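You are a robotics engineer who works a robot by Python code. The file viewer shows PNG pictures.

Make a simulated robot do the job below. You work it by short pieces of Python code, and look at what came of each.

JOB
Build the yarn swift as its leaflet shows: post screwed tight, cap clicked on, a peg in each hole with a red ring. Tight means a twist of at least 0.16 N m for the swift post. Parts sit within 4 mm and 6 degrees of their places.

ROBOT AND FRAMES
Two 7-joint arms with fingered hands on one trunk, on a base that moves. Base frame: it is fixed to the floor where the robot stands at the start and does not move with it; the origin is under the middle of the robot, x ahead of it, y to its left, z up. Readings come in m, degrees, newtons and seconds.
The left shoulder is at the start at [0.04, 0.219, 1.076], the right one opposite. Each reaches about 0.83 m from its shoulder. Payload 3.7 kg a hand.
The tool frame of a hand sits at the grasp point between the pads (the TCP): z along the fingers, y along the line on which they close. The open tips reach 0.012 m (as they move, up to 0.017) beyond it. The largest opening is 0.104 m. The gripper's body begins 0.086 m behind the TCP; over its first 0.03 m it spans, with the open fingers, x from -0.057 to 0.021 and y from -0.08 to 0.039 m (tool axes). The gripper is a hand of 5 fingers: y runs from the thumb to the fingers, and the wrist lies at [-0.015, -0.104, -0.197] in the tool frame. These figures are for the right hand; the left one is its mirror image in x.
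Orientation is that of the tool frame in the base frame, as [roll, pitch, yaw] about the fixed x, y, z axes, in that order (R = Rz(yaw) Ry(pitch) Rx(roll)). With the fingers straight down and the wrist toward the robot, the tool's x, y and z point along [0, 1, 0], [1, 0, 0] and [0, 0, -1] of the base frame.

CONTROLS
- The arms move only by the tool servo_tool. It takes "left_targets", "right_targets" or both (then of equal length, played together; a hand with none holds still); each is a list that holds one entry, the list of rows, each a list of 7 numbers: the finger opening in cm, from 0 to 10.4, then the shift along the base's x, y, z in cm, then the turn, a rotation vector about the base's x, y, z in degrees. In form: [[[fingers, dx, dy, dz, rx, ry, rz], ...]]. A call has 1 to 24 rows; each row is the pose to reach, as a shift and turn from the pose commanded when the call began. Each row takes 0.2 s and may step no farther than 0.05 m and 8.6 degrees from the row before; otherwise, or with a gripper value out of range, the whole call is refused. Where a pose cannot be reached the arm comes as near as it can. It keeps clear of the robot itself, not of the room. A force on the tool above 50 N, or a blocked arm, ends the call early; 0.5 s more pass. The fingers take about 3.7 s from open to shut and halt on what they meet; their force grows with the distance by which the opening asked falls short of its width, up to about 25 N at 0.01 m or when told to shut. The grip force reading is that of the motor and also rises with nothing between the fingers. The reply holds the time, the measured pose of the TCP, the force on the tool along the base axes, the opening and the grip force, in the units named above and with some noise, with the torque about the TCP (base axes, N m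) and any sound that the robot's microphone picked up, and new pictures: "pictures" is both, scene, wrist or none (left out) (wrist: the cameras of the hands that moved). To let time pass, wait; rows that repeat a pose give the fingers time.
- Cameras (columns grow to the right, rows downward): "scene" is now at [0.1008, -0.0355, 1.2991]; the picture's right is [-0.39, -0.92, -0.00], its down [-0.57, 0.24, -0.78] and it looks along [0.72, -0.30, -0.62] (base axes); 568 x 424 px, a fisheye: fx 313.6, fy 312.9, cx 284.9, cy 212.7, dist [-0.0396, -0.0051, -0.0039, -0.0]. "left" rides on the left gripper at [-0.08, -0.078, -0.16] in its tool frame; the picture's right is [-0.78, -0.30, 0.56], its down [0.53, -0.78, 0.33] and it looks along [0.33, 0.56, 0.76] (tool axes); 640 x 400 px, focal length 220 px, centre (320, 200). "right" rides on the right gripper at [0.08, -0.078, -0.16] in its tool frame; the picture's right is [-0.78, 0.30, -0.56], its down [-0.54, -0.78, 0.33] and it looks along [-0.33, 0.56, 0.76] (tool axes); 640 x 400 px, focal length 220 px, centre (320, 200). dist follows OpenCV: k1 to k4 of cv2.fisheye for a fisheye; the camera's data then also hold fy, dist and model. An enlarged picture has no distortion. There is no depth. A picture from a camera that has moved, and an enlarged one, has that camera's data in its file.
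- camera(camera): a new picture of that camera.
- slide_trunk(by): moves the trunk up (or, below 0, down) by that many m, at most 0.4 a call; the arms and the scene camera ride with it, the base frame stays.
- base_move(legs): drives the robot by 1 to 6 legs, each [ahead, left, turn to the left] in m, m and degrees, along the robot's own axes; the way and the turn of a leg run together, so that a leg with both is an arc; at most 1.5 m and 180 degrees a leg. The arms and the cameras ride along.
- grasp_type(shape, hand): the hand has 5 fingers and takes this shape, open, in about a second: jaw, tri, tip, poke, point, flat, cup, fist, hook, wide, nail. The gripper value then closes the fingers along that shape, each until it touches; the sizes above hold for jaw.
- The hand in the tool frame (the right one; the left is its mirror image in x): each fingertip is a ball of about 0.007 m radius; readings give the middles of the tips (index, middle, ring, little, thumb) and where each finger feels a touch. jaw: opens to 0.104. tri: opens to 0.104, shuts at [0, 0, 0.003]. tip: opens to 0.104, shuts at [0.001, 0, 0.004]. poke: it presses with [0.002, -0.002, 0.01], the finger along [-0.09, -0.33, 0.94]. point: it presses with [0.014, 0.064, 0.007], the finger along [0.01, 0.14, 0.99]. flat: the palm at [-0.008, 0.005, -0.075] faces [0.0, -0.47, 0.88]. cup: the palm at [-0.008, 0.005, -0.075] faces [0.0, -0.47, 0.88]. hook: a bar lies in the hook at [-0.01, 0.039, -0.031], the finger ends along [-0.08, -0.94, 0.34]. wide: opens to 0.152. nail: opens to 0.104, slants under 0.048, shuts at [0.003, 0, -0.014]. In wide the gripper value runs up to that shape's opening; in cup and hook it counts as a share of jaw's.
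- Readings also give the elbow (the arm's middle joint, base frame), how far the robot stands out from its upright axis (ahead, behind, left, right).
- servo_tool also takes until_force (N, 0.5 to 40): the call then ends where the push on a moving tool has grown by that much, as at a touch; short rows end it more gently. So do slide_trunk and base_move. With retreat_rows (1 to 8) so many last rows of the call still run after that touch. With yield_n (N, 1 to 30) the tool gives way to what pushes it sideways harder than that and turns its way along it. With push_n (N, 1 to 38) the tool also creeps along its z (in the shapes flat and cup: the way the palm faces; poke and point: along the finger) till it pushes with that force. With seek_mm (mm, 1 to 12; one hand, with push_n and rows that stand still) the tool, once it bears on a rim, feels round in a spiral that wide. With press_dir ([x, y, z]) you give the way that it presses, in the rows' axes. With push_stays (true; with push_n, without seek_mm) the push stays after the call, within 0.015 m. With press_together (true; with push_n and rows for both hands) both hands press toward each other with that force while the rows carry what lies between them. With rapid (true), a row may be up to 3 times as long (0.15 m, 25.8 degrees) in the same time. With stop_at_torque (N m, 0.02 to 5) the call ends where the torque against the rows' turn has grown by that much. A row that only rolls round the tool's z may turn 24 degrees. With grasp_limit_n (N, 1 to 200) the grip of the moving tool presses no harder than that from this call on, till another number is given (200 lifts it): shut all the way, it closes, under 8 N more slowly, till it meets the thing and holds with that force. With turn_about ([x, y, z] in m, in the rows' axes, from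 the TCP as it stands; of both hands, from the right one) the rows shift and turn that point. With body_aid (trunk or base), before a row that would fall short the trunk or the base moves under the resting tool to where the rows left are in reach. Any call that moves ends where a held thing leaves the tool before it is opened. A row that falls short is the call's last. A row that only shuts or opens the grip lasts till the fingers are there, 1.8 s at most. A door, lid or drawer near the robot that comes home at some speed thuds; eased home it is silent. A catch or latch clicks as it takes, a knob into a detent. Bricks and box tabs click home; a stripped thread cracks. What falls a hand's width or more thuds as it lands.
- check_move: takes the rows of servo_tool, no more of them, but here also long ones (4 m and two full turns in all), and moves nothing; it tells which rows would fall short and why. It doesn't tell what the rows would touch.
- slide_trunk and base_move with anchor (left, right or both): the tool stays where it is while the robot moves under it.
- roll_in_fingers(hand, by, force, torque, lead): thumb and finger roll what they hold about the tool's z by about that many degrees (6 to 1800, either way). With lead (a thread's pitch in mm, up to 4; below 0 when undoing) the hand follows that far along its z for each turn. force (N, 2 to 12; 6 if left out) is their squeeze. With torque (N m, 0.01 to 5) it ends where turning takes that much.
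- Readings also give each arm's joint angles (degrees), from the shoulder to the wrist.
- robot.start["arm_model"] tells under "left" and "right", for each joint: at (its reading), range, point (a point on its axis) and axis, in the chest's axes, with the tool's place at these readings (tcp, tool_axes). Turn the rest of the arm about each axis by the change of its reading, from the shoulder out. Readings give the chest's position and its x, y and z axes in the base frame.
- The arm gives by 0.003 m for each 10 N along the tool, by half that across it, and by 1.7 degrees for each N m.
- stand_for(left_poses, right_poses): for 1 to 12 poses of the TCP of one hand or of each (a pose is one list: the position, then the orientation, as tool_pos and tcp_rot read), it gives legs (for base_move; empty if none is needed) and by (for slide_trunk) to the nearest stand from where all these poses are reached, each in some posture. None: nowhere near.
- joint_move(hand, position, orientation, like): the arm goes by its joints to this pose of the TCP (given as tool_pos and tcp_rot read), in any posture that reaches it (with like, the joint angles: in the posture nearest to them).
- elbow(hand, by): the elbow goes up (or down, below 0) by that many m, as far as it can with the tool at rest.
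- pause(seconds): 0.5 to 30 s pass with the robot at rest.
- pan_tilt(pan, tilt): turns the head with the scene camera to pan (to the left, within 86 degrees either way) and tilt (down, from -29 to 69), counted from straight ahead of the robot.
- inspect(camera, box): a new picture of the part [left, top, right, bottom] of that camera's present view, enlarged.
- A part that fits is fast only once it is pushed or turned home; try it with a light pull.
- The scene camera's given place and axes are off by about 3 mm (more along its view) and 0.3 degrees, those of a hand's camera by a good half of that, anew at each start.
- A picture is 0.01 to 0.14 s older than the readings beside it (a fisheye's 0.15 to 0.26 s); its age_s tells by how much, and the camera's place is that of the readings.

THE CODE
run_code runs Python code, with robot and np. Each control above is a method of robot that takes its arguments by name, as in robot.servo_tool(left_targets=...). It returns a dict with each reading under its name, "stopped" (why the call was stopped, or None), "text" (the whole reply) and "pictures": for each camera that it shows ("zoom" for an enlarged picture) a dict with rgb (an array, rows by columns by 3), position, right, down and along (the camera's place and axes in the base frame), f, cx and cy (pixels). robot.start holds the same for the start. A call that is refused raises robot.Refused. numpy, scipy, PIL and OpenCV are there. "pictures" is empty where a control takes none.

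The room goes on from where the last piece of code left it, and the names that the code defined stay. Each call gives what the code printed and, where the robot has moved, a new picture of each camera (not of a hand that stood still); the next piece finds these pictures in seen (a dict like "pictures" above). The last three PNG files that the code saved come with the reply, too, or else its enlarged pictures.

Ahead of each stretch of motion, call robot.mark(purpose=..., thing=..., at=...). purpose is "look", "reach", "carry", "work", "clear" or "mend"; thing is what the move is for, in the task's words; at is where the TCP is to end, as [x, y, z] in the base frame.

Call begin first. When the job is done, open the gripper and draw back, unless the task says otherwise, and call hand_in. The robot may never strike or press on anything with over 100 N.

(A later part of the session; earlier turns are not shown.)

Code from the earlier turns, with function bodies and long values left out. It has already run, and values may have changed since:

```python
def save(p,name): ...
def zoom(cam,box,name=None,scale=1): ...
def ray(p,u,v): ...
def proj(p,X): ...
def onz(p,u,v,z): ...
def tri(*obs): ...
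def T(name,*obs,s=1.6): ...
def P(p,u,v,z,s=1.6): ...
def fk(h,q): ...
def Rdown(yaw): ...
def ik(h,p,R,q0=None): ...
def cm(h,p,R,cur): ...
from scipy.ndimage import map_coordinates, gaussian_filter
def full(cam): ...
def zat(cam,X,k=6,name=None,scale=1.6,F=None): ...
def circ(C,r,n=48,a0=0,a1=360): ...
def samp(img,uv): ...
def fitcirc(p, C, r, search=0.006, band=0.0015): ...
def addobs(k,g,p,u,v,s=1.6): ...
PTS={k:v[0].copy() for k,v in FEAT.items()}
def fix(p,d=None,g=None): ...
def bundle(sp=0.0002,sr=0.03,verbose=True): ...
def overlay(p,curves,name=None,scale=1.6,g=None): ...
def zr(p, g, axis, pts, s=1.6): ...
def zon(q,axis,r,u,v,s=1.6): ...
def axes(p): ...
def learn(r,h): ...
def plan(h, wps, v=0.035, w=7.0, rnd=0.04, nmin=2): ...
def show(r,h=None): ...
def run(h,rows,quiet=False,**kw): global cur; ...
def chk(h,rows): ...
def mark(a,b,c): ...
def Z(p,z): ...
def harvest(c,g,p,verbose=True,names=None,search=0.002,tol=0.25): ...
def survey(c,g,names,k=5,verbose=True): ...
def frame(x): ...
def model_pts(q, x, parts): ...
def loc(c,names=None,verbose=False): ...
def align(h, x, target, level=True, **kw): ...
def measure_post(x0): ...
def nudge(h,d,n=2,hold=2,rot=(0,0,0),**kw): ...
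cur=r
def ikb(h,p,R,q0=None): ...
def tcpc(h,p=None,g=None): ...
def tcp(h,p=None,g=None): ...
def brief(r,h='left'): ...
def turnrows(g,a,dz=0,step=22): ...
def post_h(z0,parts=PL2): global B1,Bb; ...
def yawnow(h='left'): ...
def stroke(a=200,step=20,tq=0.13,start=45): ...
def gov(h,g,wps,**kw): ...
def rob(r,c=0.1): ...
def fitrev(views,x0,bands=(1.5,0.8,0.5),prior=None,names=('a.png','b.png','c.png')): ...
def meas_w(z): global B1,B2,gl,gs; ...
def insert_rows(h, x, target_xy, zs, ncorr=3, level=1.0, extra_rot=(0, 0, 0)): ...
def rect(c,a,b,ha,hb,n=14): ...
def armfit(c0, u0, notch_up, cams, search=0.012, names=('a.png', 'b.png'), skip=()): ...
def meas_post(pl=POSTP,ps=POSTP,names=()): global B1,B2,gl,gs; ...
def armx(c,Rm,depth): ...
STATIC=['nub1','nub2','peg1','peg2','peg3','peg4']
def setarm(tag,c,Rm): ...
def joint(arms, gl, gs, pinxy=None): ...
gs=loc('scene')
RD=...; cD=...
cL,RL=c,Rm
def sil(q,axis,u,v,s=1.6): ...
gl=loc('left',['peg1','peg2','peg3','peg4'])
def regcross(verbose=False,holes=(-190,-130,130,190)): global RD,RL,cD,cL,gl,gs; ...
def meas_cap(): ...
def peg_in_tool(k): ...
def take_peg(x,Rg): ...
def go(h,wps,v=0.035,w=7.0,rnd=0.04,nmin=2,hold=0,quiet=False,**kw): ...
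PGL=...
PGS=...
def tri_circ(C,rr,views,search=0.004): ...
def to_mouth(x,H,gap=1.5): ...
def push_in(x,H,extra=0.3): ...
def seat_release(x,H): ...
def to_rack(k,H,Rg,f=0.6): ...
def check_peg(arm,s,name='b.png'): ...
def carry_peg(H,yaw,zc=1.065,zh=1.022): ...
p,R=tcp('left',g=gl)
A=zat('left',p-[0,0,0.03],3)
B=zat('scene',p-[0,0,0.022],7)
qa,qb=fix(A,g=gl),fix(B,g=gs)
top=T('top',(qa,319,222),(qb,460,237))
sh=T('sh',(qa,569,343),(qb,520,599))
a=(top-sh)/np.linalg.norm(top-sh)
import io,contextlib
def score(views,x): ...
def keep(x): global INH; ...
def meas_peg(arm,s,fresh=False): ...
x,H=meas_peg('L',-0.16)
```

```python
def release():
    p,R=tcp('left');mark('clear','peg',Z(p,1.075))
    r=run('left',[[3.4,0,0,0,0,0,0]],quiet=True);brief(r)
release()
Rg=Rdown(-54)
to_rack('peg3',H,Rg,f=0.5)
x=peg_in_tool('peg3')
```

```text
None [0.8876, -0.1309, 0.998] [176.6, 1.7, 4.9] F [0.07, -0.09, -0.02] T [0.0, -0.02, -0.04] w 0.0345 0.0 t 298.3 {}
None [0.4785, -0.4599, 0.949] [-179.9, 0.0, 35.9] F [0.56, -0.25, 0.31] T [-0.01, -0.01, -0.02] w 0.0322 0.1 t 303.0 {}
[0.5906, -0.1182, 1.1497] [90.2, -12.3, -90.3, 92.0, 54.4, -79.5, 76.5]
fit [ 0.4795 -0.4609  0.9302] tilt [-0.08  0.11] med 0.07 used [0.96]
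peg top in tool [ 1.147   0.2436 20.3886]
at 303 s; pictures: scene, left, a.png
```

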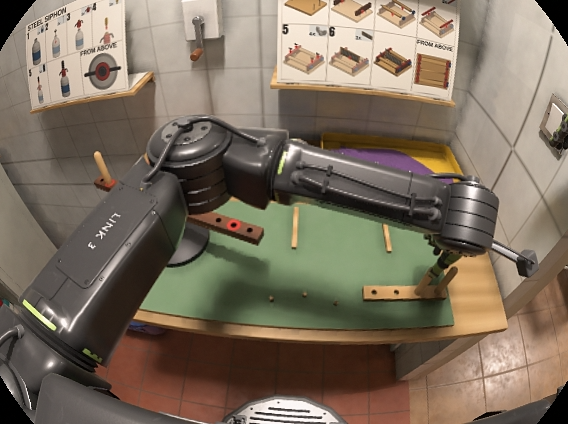

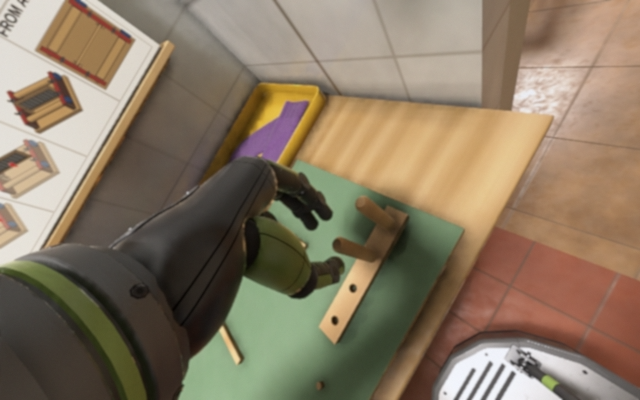

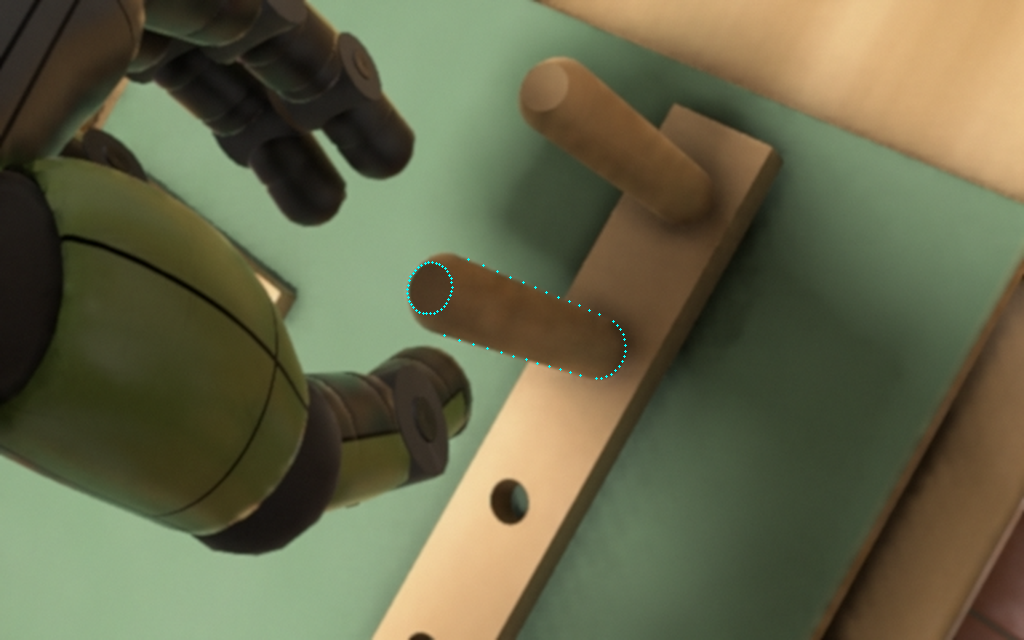

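```python
def take_peg(x,Rg,k):
    g=x[:3]+frame(x)@[0,0,-0.043]+Rg@[-0.0012,0,0]
    r=go('left',[(Z(g,0.93),Rg,3.0),(Z(g,0.893),Rg,2.5)],v=0.015,rnd=0.005,hold=1,quiet=True);brief(r)
    assert not r['stopped']
    x=peg_in_tool(k);p,R=tcp('left');d=(x[:3]+frame(x)@[0,0,-0.043]-p)*100;d[2]=0;print('left over',R.T@d*10)
    d=d*0.7 if 0.08<np.linalg.norm(d)<0.5 else d*0
    r=run('left',[[0,*map(float,d),0,0,0]]*3,grasp_limit_n=10,quiet=True);brief(r);print(r.get('left_touch'));return r
r=take_peg(x,Rg,'peg3');assert sum(t is not None for t in r['left_touch'])==3
STATIC.remove('peg3')
H=cL+RL@[0.16,0,0];print(H)
r=carry_peg(H,-100,zc=1.055,zh=1.023)
x,H=meas_peg('L',0.16,fresh=True)
```

```text
None [0.4798, -0.4596, 0.8921] [-179.8, 0.0, 35.9] F [-0.7, -0.2, 0.9] T [0.02, 0.0, 0.04] w 0.0262 0.1 t 304.5 {}
fit [ 0.4806 -0.4603  0.9291] tilt [ 0.07 -0.28] med 0.106 used [0.87]
peg top in tool [  1.3554   0.1259 -36.0326]
left over [1.5103 0.3489 0.0006]
None [0.4797, -0.4598, 0.8928] [-179.9, 0.0, 35.9] F [0.09, 0.22, 0.12] T [0.0, 0.02, -0.04] w 0.0107 0.1 t 305.5 {}
[None, None, None, None, [0.0002, -0.0089, 0.0029]]
Traceback (most recent call last):
  File "code82", line 9, in <module>
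    r=take_peg(x,Rg,'peg3');assert sum(t is not None for t in r['left_touch'])==3
                                   ^^^^^^^^^^^^^^^^^^^^^^^^^^^^^^^^^^^^^^^^^^^^^^
AssertionError
at 305 s; pictures: scene, left, a.png
```

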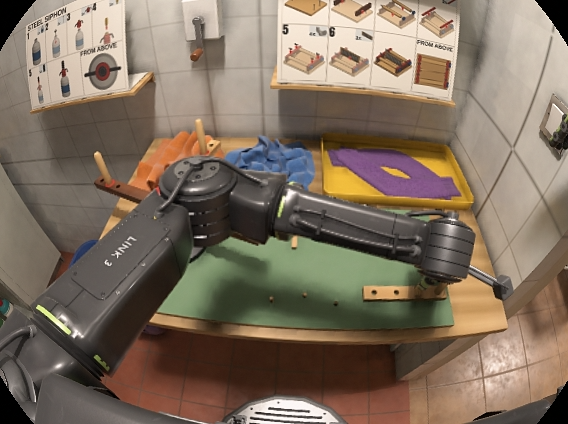

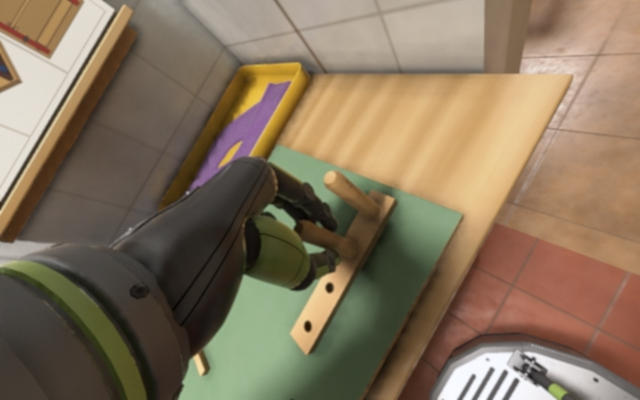

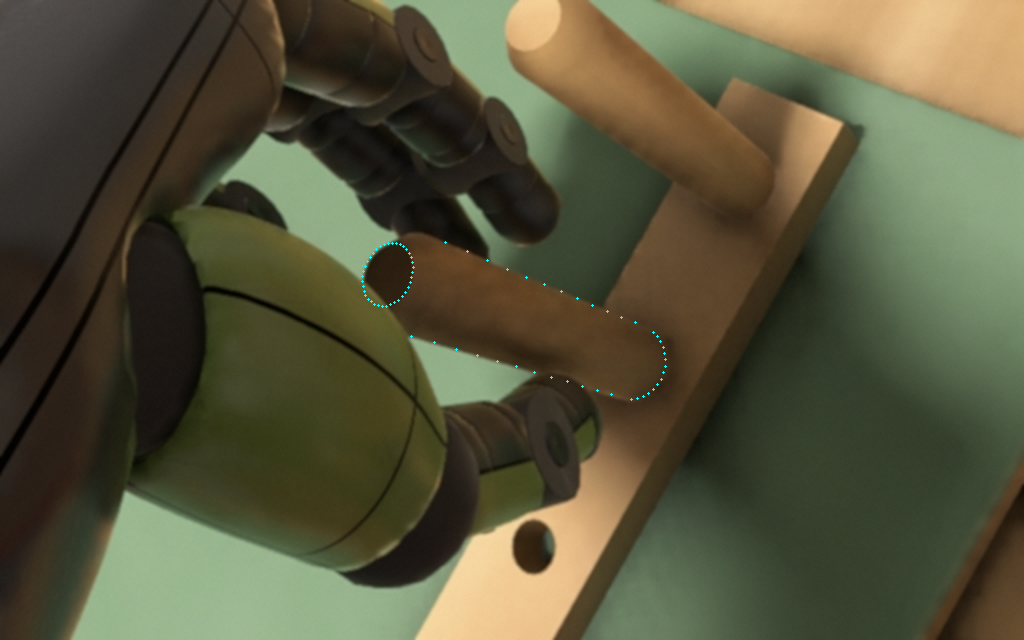

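```python
r=run('left',[[0,0,0,0,0,0,0]]*4,quiet=True);brief(r);print(r.get('left_touch'))
assert sum(t is not None for t in r['left_touch'])==3 and r['left_gripper_force']>4
STATIC.remove('peg3')
H=cL+RL@[0.16,0,0];print(H)
r=carry_peg(H,-100,zc=1.055,zh=1.023)
x,H=meas_peg('L',0.16,fresh=True)
```

```text
None [0.4797, -0.4597, 0.8928] [-179.9, 0.0, 35.9] F [-0.07, 0.36, 0.18] T [0.0, 0.01, -0.02] w 0.0065 8.4 t 306.8 {}
[[-0.0068, 0.0066, 0.0046], [0.004, 0.0015, 0.0026], None, None, [-0.0005, -0.0093, 0.0036]]
[0.633  0.064  0.9565]
None [0.4796, -0.4595, 0.91] [-179.9, 0.0, 35.9] F [0.2, 0.0, -0.4] T [0.01, 0.02, 0.0] w 0.006 9.4 t 308.4 {}
[[-0.0068, 0.0071, 0.004], [0.0045, 0.0018, 0.0025], None, None, [-0.0013, -0.0079, 0.0028]]
None [0.6369, 0.0644, 1.0233] [179.9, 0.2, -9.9] F [0.0, 0.14, -0.11] T [-0.01, 0.0, 0.0] w 0.006 9.7 t 313.7 {}
[0.4714, 0.3722, 1.1571] [72.1, 92.3, -58.0, 118.6, 125.8, -77.7, -49.8] True [[-0.0055, 0.0078, 0.0041], [0.0041, 0.002, 0.0024], None, None, [-0.0023, -0.0084, 0.0028]]
S66 3 feat [ 0.1  0.4  0.3 -0.6 -0.1 -0.2] res [0.02 0.05 0.03]
L67 3 feat [-1.  -2.7  0.6  0.3 -0.4 -0.2] res [0.15 0.1  0.09]
[-2.1 -1.1 -0.2  0.2  1.2 -0.4] [0.4 0.3 0.5 1.3 0.8 1.1 1.  1.1 1.5 1.5 1.2 1.5 0.8 1.3 2.2 2.2] [(0, -130, 'l'), (0, 190, 'l'), (0, -190, 's'), (0, -130, 's'), (0, 130, 's'), (0, 190, 's'), (1, 190, 'l'), (1, -190, 's'), (1, -130, 's'), (1, 130, 's'), (1, 190, 's')]
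[ 0.759  -0.0342  0.9536] az -129.08 slope 0.43 off [  0.4965   0.623  -14.8554]
[ 0.7588 -0.0346  0.9535] az 141.41 slope 0.42 off [  0.3141   0.2193 -14.9575]
fit [0.6353 0.0679 0.9657] tilt [ 3.69 -3.51] med 0.058 used [0.61, 0.91]
hole [0.6337 0.0652 0.9547] off [ 1.5606  2.6564 11.0625] in tool [-0.3019 -4.5971 58.942 ]
at 314 s; pictures: scene, left, a.png, b.png
```

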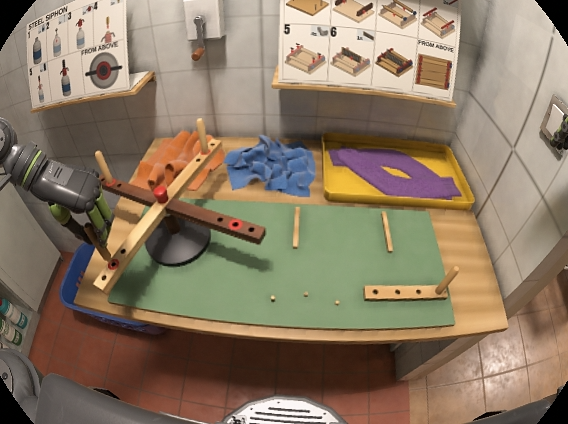

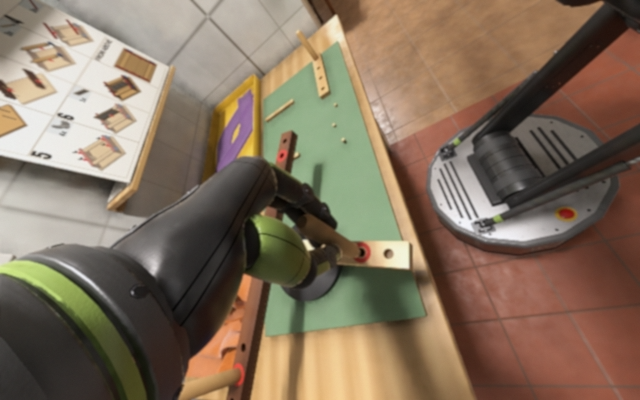

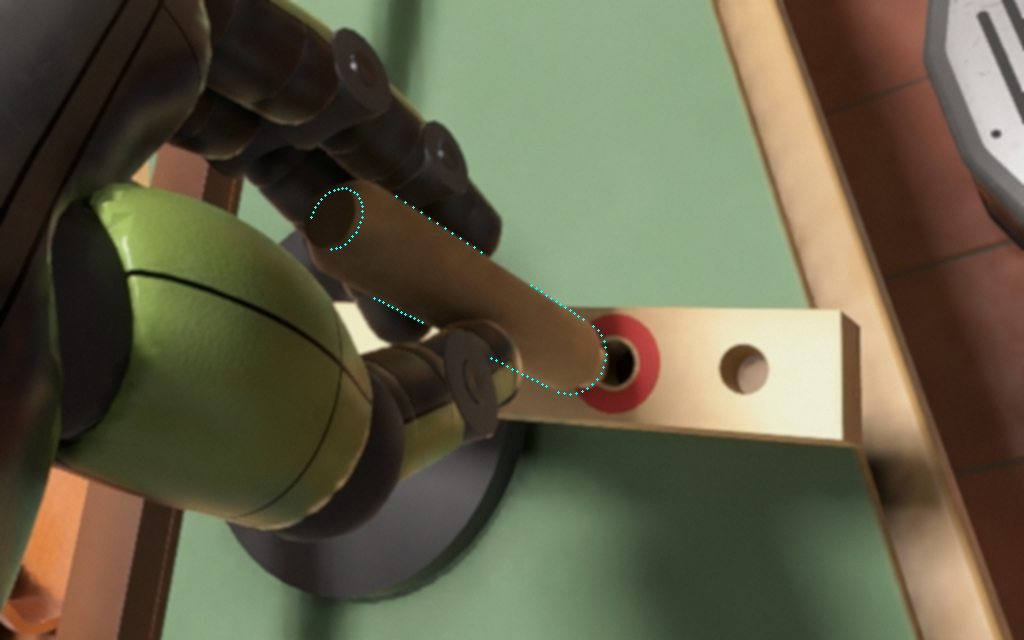

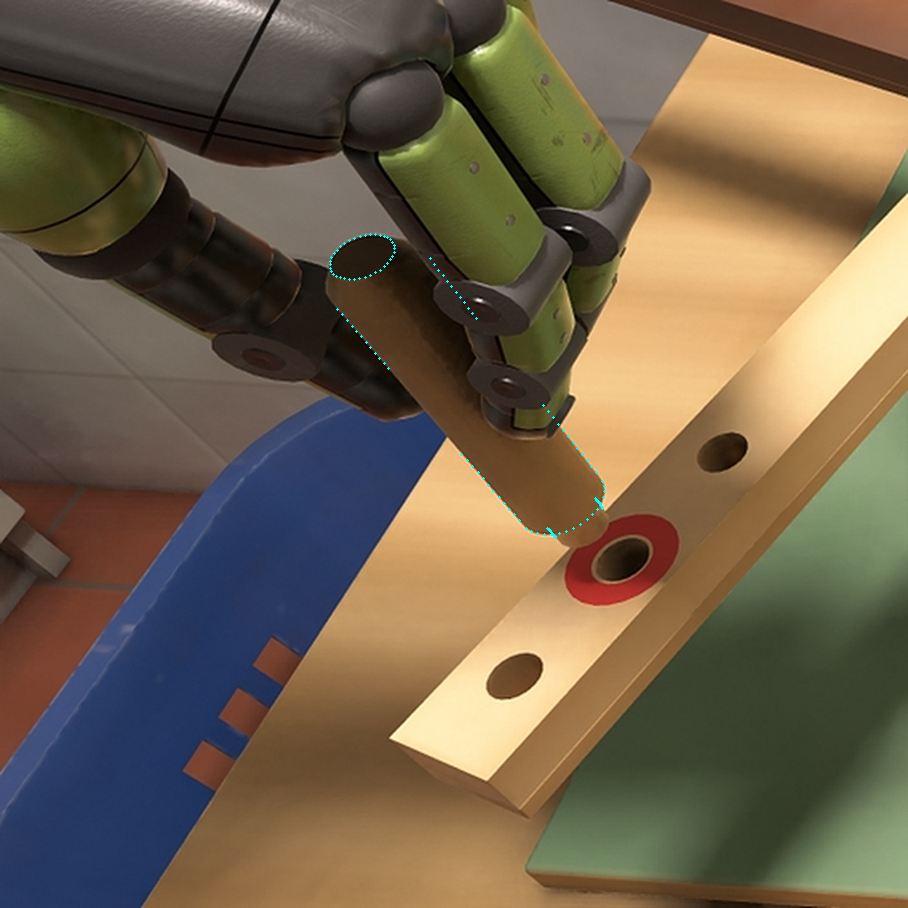

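```python
p,R=tcp('left',g=gl);A=zat('left',p-[0,0,0.03],3);B=zat('scene',p-[0,0,0.022],7)
qa,qb=fix(A,g=gl),fix(B,g=gs)
top=T('top',(qa,331,219),(qb,362,257));sh=T('sh',(qa,566,355),(qb,562,502));Hm=T('hole',(qa,615,363),(qb,622,559))
a=(top-sh)/np.linalg.norm(top-sh);print(a,np.linalg.norm(top-sh))
x2=fitrev([(A,gl,PGL),(B,gs,PGS)],[*(sh-0.012*a),-a[1],a[0]],bands=(.8,.6,.5),names=('c.png',));print('off',(x2[:3]-H)*1000)
assert np.linalg.norm(x2[:3]-x[:3])<0.002
x=x2;keep(x)
to_mouth(x,H,gap=2)
x,H=meas_peg('L',0.16)
```

```text
top [0.6296 0.0615 1.0627] [0.3881 0.3881]
sh [0.6347 0.0667 0.978 ] [0.6314 0.6314]
hole [0.6336 0.0653 0.9547] [0.2512 0.2512]
[-0.0609 -0.0609  0.9963] 0.08499716902878068
fit [0.6353 0.0679 0.9657] tilt [ 3.69 -3.51] med 0.06 used [0.71, 0.92]
off [ 1.5626  2.6593 11.0606]
None [0.6389, 0.0665, 1.014] [175.5, 3.2, -10.0] F [-0.01, 0.0, -0.06] T [0.01, 0.01, 0.01] w 0.0059 9.6 t 314.8 {}
S68 3 feat [ 0.1  0.4  0.3 -0.6 -0.2 -0.2] res [0.02 0.   0.02]
L69 3 feat [-0.4 -1.3  0.8 -0.7  0.1 -0.1] res [0.16 0.08 0.08]
[-0.9 -0.7  0.3 -0.5  0.9 -0.4] [0.5 0.3 0.3 0.9 0.7 0.4 0.4 0.7 1.4 1.1 1.1 1.5 0.9 1.1 2.2 2.2] [(0, -130, 'l'), (0, 190, 'l'), (0, -190, 's'), (0, -130, 's'), (0, 130, 's'), (0, 190, 's'), (1, 190, 'l'), (1, -190, 's'), (1, -130, 's'), (1, 130, 's'), (1, 190, 's')]
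[ 0.759  -0.0341  0.9538] az -129.06 slope 0.4 off [  0.5052   0.6987 -14.6816]
[ 0.7588 -0.0346  0.9535] az 141.42 slope 0.41 off [  0.3462   0.2411 -14.9153]
fit [0.6329 0.063  0.9575] tilt [-1.54  2.14] med 0.079 used [0.83, 0.96]
hole [0.6338 0.0652 0.9547] off [-0.8984 -2.1663  2.846 ] in tool [-1.1898 -2.2394 58.7512]
at 315 s; pictures: scene, left, c.png, a.png, b.png
```

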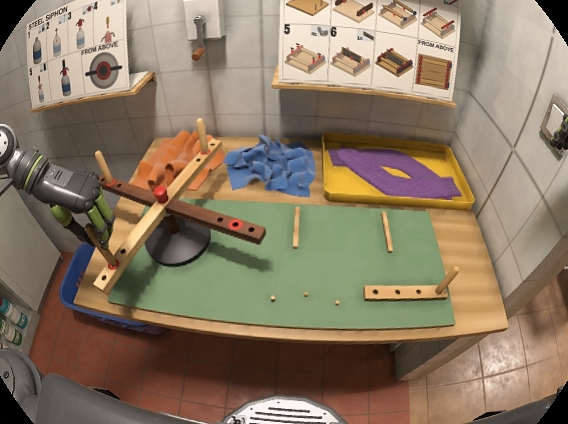

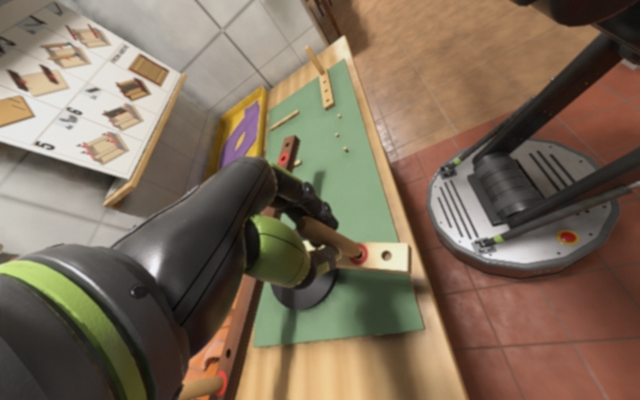

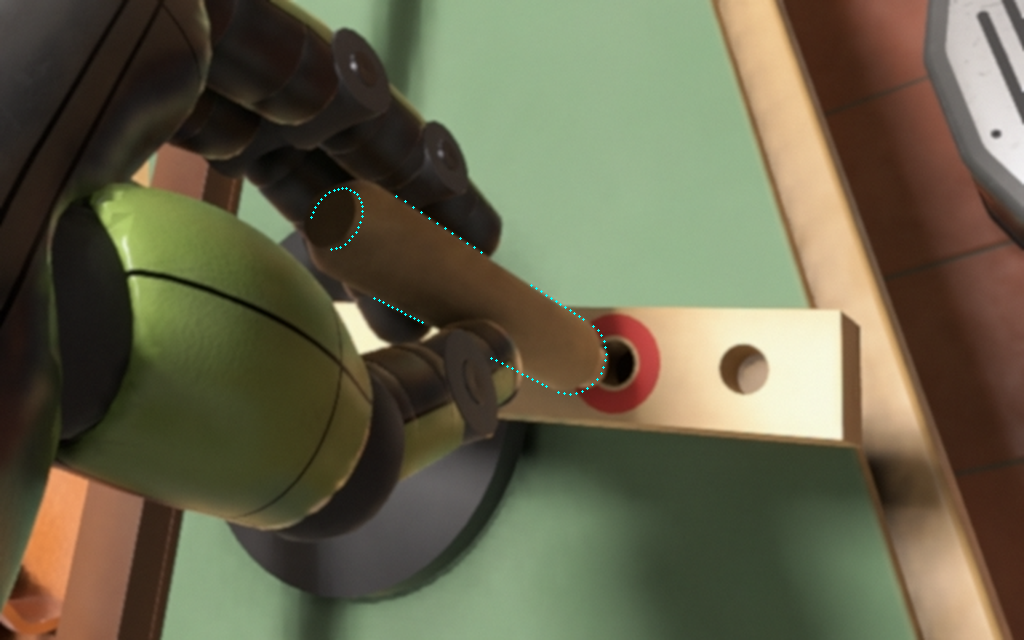

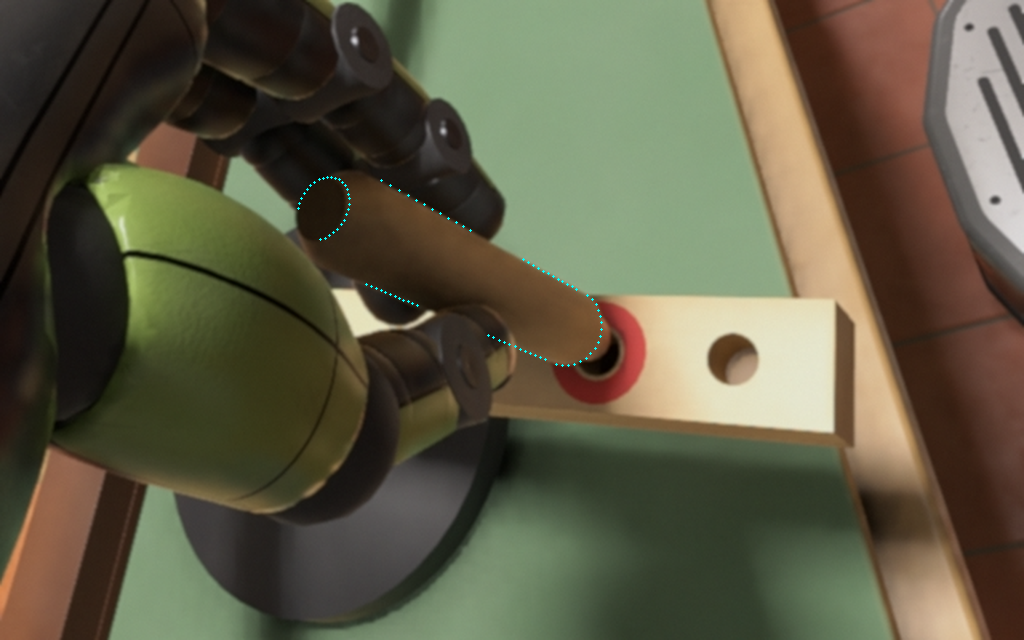

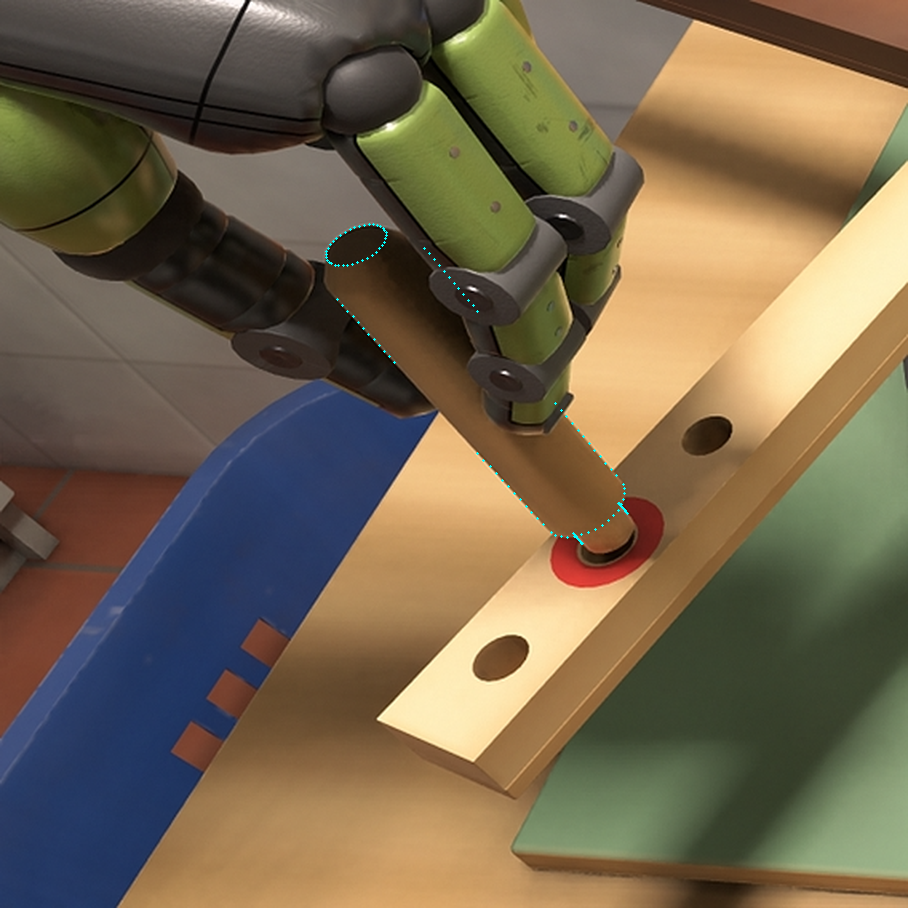

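```python
r=run('left',insert_rows('left',x,x[:3]+0.85*(H-x[:3]),[0.7,1.5,1.5,1.5],ncorr=2,level=0.85),quiet=True);brief(r)
x,H=meas_peg('L',0.16)
```

```text
None [0.6376, 0.0689, 1.0126] [177.3, 1.4, -9.8] F [-0.01, -0.17, -0.56] T [0.01, -0.02, 0.0] w 0.0059 10.1 t 315.7 {}
S70 3 feat [ 0.1  0.3  0.5 -0.5 -0.1 -0.3] res [0.04 0.01 0.03]
L71 3 feat [-0.5 -2.1  0.6 -0.1  0.1  0. ] res [0.2  0.1  0.08]
[-0.8 -1.4 -0.4 -0.4  0.7 -0.2] [0.6 0.4 0.3 0.9 0.8 0.2 0.2 0.4 0.8 1.  1.1 1.5 1.  1.  2.2 2.2] [(0, -130, 'l'), (0, 190, 'l'), (0, -190, 's'), (0, -130, 's'), (0, 130, 's'), (0, 190, 's'), (1, 190, 'l'), (1, -190, 's'), (1, -130, 's'), (1, 130, 's'), (1, 190, 's')]
[ 0.759  -0.0341  0.9538] az -129.06 slope 0.39 off [  0.4676   0.6947 -14.7014]
[ 0.7588 -0.0345  0.9535] az 141.43 slope 0.39 off [  0.3373   0.2614 -14.9201]
fit [0.6335 0.0654 0.9554] tilt [-0.15  0.03] med 0.078 used [0.75, 0.94]
hole [0.6337 0.0652 0.9546] off [-0.1994  0.1564  0.8061] in tool [-1.114  -2.165  58.9604]
at 316 s; pictures: scene, a.png, b.png
```

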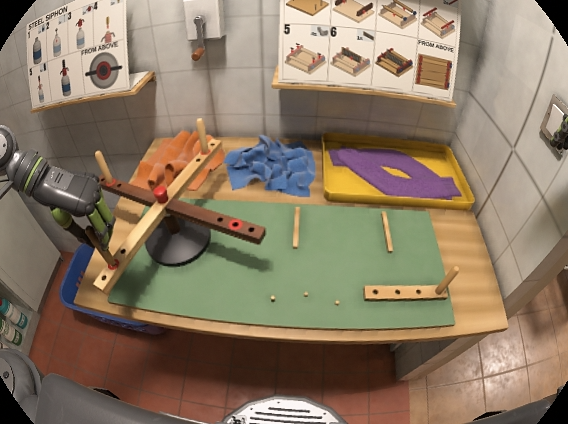

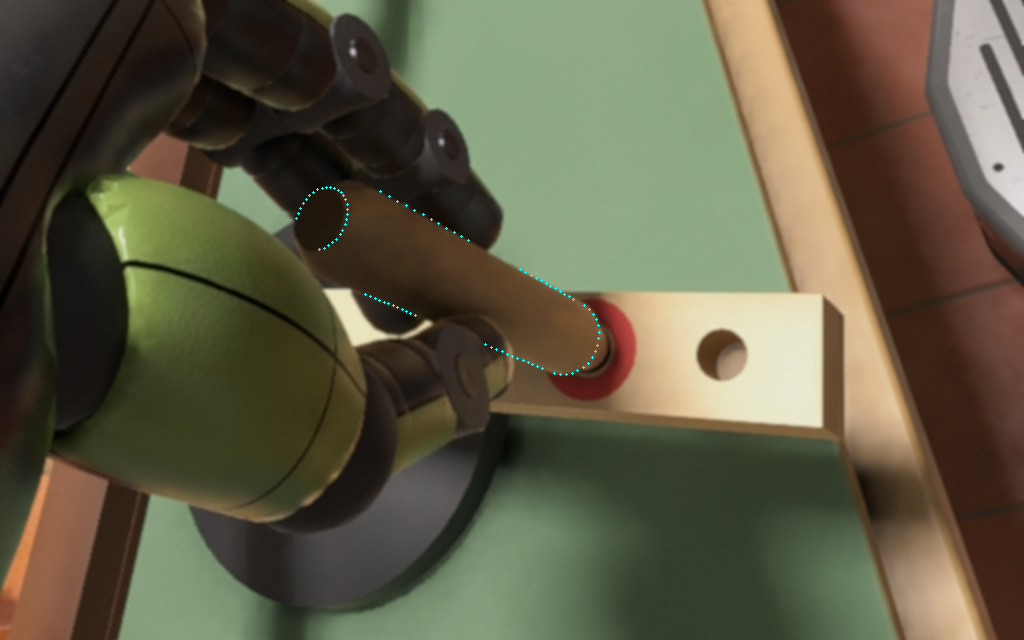

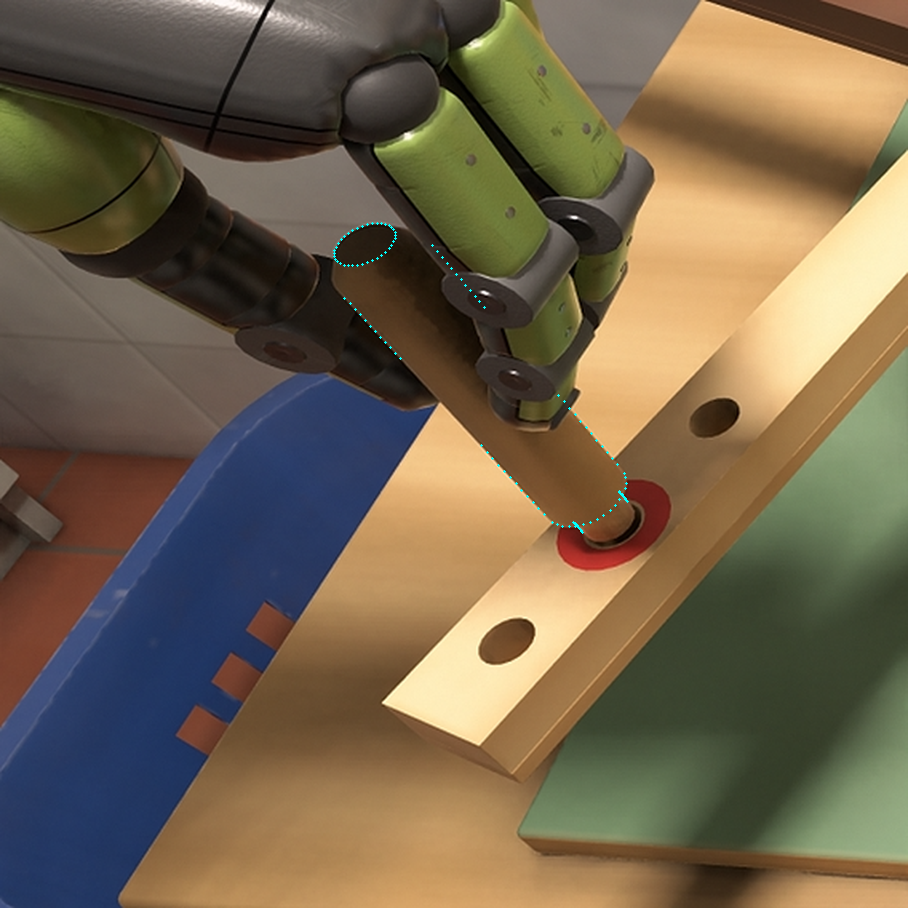

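```python
r=push_in(x,H,extra=0.8)
x,H=meas_peg('L',0.16)
# elbow's way back to the rack, from the arm model
p,R=tcp('left');X=PTS['peg4'];Rg=Rdown(-80);q=cur['left_joint angles']
for f,z in ((0,1.095),(.2,1.095),(.4,1.095),(.5,1.095),(.6,1.095),(.7,1.09),(.85,1.04),(1,.99),(1,.893)):
    q,e,mg,el=ikb('left',Z(p+(X-p)*f,z),Rdown(-100+20*f),q);print(f,q.round(0),round(e,1),el.round(3),round(np.linalg.norm((el-H)[:2]),3))
```

```text
None [0.6378, 0.0668, 0.9974] [177.2, 1.4, -10.0] F [0.06, -0.25, 0.03] T [-0.04, 0.02, -0.01] w 0.0059 9.4 t 318.2 {}
S72 3 feat [ 0.1  0.3  0.4 -0.5 -0.1 -0.3] res [0.03 0.01 0.03]
L73 3 feat [-0.6 -1.1  0.3 -0.1 -0.3 -0.3] res [0.15 0.11 0.05]
[-1.1 -0.6 -0.7 -0.4  0.6 -0.2] [0.8 0.  0.4 1.  1.4 0.5 0.2 1.2 1.4 1.3 1.1 1.6 1.  1.  2.  2.2] [(0, -130, 'l'), (0, 190, 'l'), (0, -190, 's'), (0, -130, 's'), (0, 130, 's'), (0, 190, 's'), (1, 190, 'l'), (1, -190, 's'), (1, -130, 's'), (1, 130, 's'), (1, 190, 's')]
[ 0.7587 -0.0341  0.9539] az -128.9 slope 0.28 off [  0.2238   0.747  -14.5739]
[ 0.7587 -0.0345  0.9535] az 141.7 slope 0.02 off [  0.2176   0.3388 -14.9465]
fit [0.6336 0.0647 0.9418] tilt [-0.07  0.23] med 0.075 used [0.89, 0.87]
hole [0.6331 0.0647 0.9536] off [  0.449   -0.0051 -11.7864] in tool [-1.4105 -2.286  58.3859]
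0 [ 94.  87. -65. 114. 129. -89. -41.] 0.0 [0.496 0.362 1.159] 0.327
0.2 [ 97.  72. -66. 124. 120. -78. -15.] 0.0 [0.562 0.313 1.17 ] 0.258
0.4 [102.  51. -73. 125. 106. -70.  10.] 0.0 [0.626 0.218 1.2  ] 0.153
0.5 [105.  39. -76. 122. 100. -68.  21.] 0.0 [0.643 0.159 1.218] 0.095
0.6 [106.  28. -78. 117.  94. -67.  29.] 0.0 [0.648 0.097 1.234] 0.036
0.7 [107.  17. -81. 110.  90. -66.  35.] 0.0 [0.642 0.037 1.243] 0.029
0.85 [103.   1. -86.  98.  79. -63.  43.] 0.0 [ 0.621 -0.049  1.223] 0.115
1 [ 96. -16. -89.  79.  71. -62.  44.] 0.0 [ 0.576 -0.128  1.182] 0.201
1 [ 78. -16. -89.  79.  54. -63.  42.] 0.0 [ 0.572 -0.126  1.085] 0.2
at 318 s; pictures: scene, left, a.png, b.png
```

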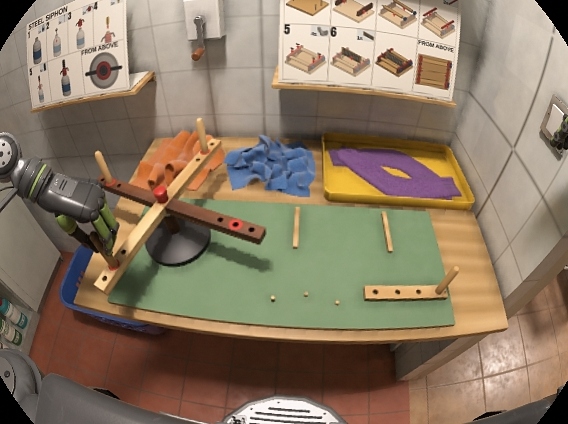

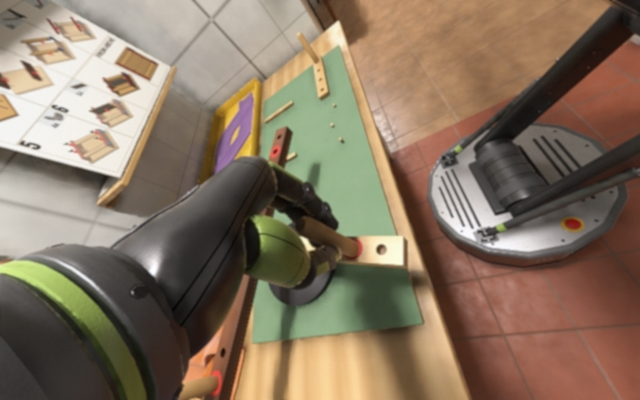

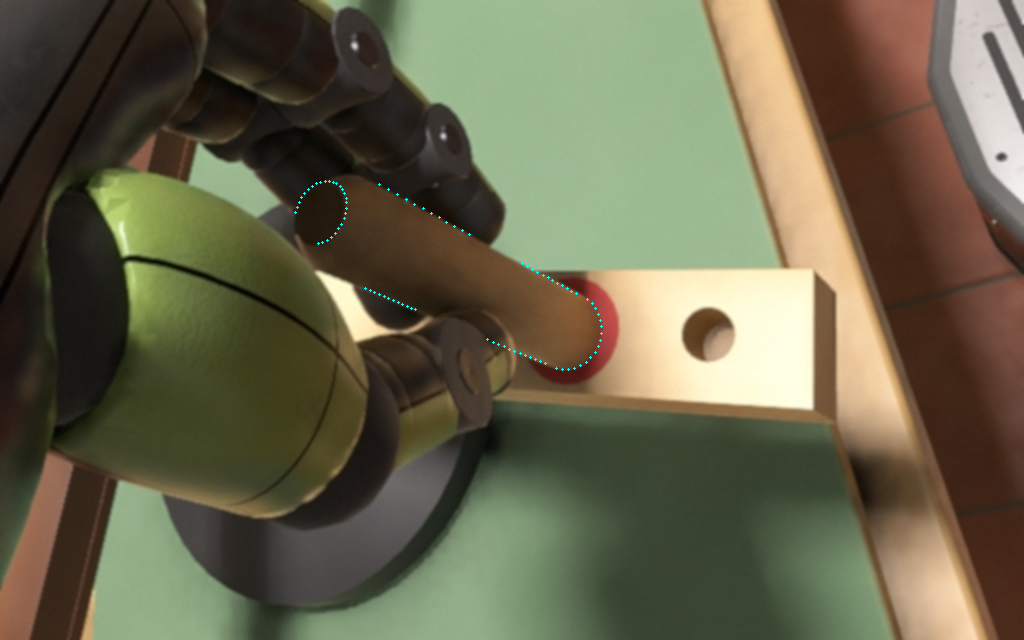

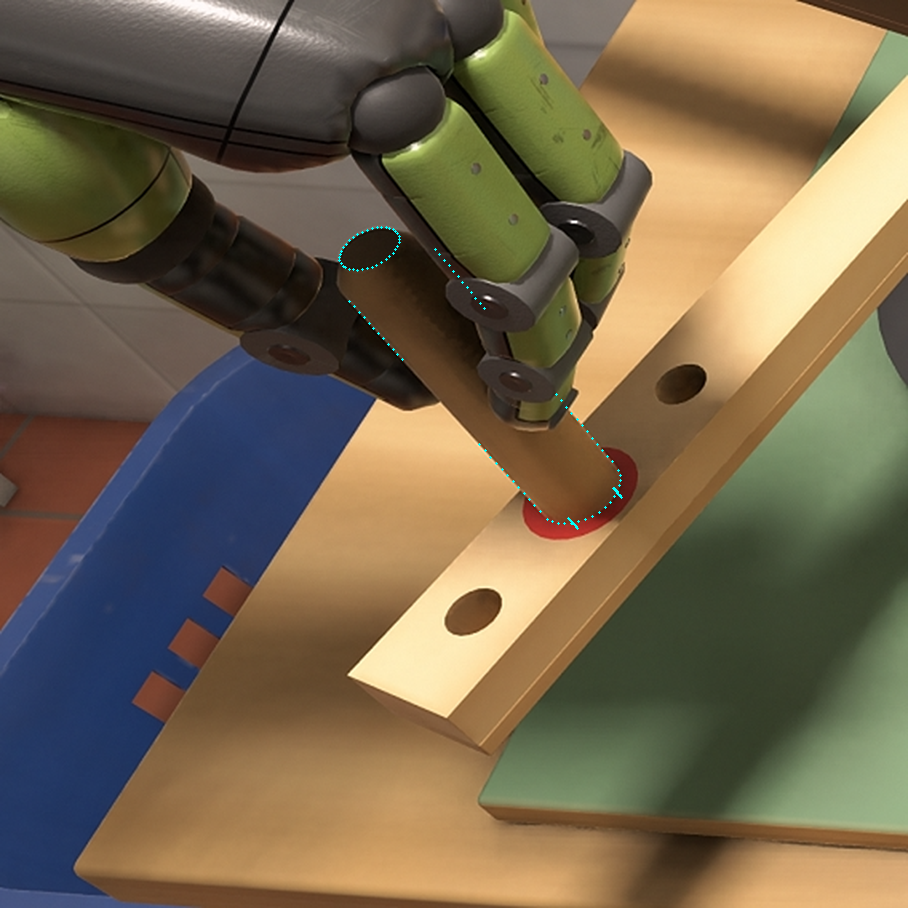

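```python
release()
Rg=Rdown(-75);p,R=tcp('left');X=PTS['peg4'];mark('reach','peg',Z(X,0.893))
r=go('left',[(Z(H,1.1),None,3.4),(Z(p+(X-p)*0.75,1.095),Rdown(-80),3.4),(Z(X,1.0),Rg,3.2),(Z(X,0.952),None,3.2)],v=0.04,rnd=0.03,hold=3,quiet=True);brief(r);print(r['left_elbow'],r['left_joint angles'])
x=peg_in_tool('peg4')
```

```text
None [0.6379, 0.0669, 0.9974] [177.2, 1.3, -9.8] F [0.26, -0.33, 0.02] T [-0.04, 0.03, 0.0] w 0.0352 0.1 t 319.6 {}
None [0.4637, -0.5006, 0.9531] [-179.8, 0.2, 14.8] F [0.01, 0.12, 0.09] T [0.02, 0.0, 0.03] w 0.0345 0.0 t 325.3 {}
[0.58, -0.1275, 1.1704] [94.4, -15.1, -93.4, 82.0, 66.4, -60.8, 53.0]
fit [ 0.461  -0.5018  0.9313] tilt [0.   0.15] med 0.067 used [0.96]
peg top in tool [-0.5456  0.4449 24.0582]
at 325 s; pictures: scene, left, a.png
```

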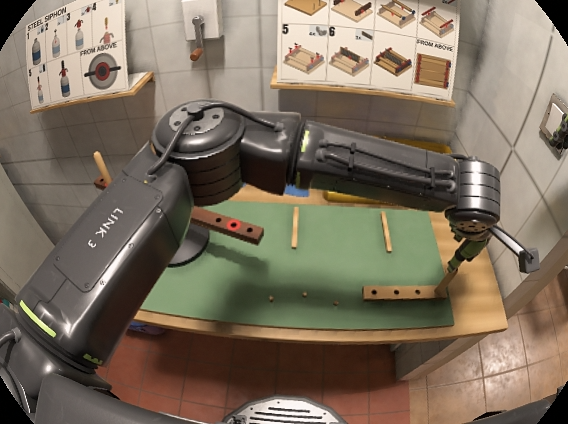

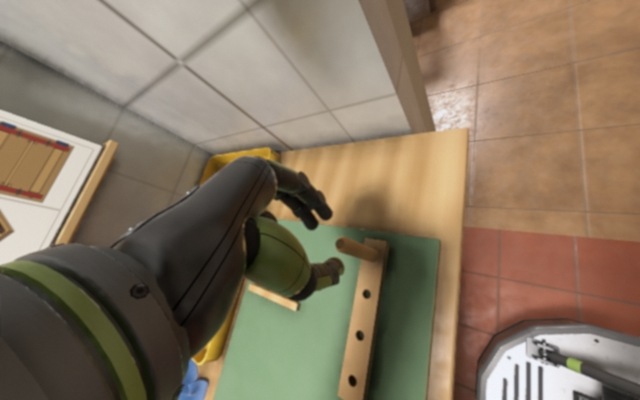

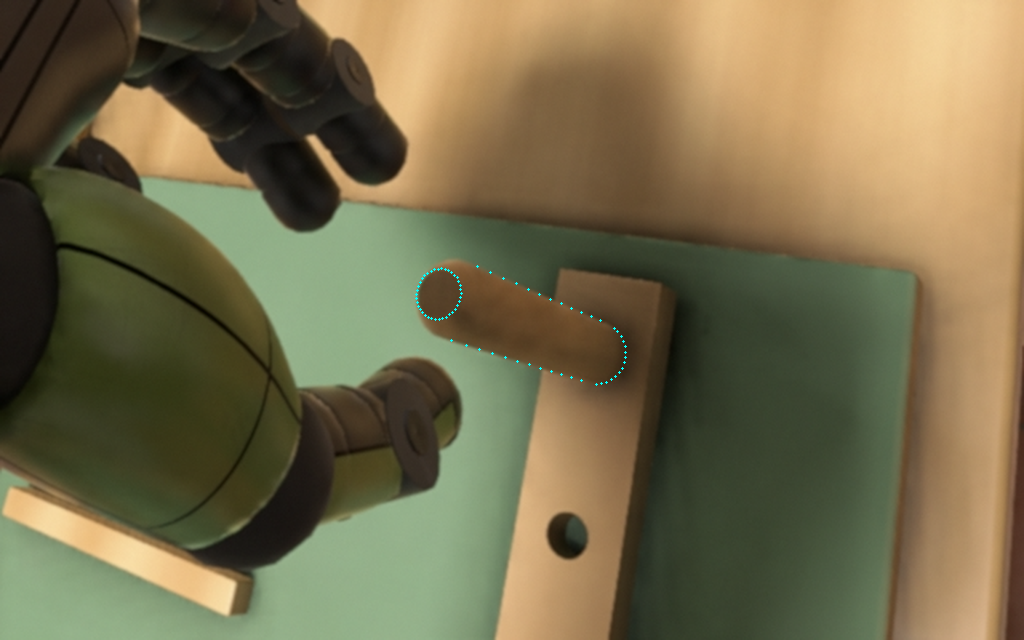

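```python
g=x[:3]+frame(x)@[0,0,-0.043]+Rg@[-0.0012,0,0]
r=go('left',[(Z(g,0.93),Rg,3.0),(Z(g,0.893),Rg,2.5)],v=0.015,rnd=0.005,quiet=True);brief(r);assert not r['stopped']
r=run('left',[[0,0,0,0,0,0,0]]*2,grasp_limit_n=10,quiet=True);brief(r);print(r.get('left_touch'))
assert sum(t is not None for t in r['left_touch'])==3 and r['left_gripper_force']>4
STATIC.remove('peg4')
H=cD+RD@[0.16,0,0];print(H,ikb('left',Z(H,1.0),Rdown(-95)))
r=carry_peg(H,-95,zc=1.07,zh=1.023)
x,H=meas_peg('D',0.16,fresh=True)
```

```text
None [0.4591, -0.5003, 0.8903] [180.0, -0.1, 15.3] F [-0.7, 0.0, 0.4] T [-0.02, 0.02, -0.01] w 0.0264 0.1 t 327.0 {}
None [0.4593, -0.5002, 0.89] [-180.0, -0.1, 15.4] F [-0.01, -0.03, 0.01] T [-0.01, -0.01, 0.0] w 0.0087 9.7 t 328.9 {}
[[-0.0053, 0.007, 0.0042], [0.0057, 0.0053, 0.0055], None, None, [-0.0001, -0.0079, 0.0037]]
[ 0.6583 -0.1586  0.9547] (array([ 72.8868,  49.3137, -58.7585, 112.8579,  94.1049, -74.6994, -12.0382]), np.float64(0.007671145624072287), np.float64(31.14207942346053), array([0.6271, 0.2133, 1.0939]))
None [0.4621, -0.501, 0.9089] [-180.0, -0.1, 15.3] F [-0.2, 0.7, -0.8] T [0.0, 0.0, -0.02] w 0.0083 10.0 t 330.4 {}
[[-0.0052, 0.0073, 0.0035], [0.0066, 0.0043, 0.005], None, None, [-0.0001, -0.0073, 0.0026]]
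None [0.6586, -0.1575, 1.0221] [179.7, -0.1, -5.0] F [0.0, -0.27, -0.17] T [-0.04, 0.03, 0.0] w 0.0084 10.3 t 334.3 {}
[0.6256, 0.2249, 1.1424] [87.1, 53.0, -72.6, 112.5, 102.2, -68.0, -13.0] True [[-0.0052, 0.0077, 0.0032], [0.0058, 0.0056, 0.0051], None, None, [-0.0005, -0.0071, 0.0026]]
S74 2 feat [-0.   0.1 -0.7 -0.4  0.2  0.4] res [0.16 0.16]
L75 2 feat [-0.2  0.4  0.3 -0.7 -0.3  0.2] res [0.03 0.04]
[-0.7  0.4  0.4 -0.1  0.4  0.4] [0.4 0.3 0.8 0.7 1.1 1.2 0.3 0.8 0.6 0.9 0.5 0.7 2.  0.8] [(0, 130, 'l'), (0, 190, 'l'), (0, -190, 's'), (0, -130, 's'), (0, 130, 's'), (0, 190, 's'), (1, -190, 'l'), (1, -130, 'l'), (1, 130, 's'), (1, 190, 's')]
[ 0.759  -0.0342  0.9543] az -129.08 slope 0.36 off [  0.4968   0.5764 -14.1786]
[ 0.7588 -0.0348  0.9543] az 141.31 slope -0.01 off [  0.3169   0.0066 -14.1806]
fit [ 0.6524 -0.16    0.9683] tilt [0.46 3.82] med 0.067 used [0.66, 0.87]
hole [ 0.6581 -0.1584  0.9553] off [-5.7387 -1.6316 13.0561] in tool [-5.0112  0.3511 55.3113]
at 334 s; pictures: scene, left, a.png, b.png
```

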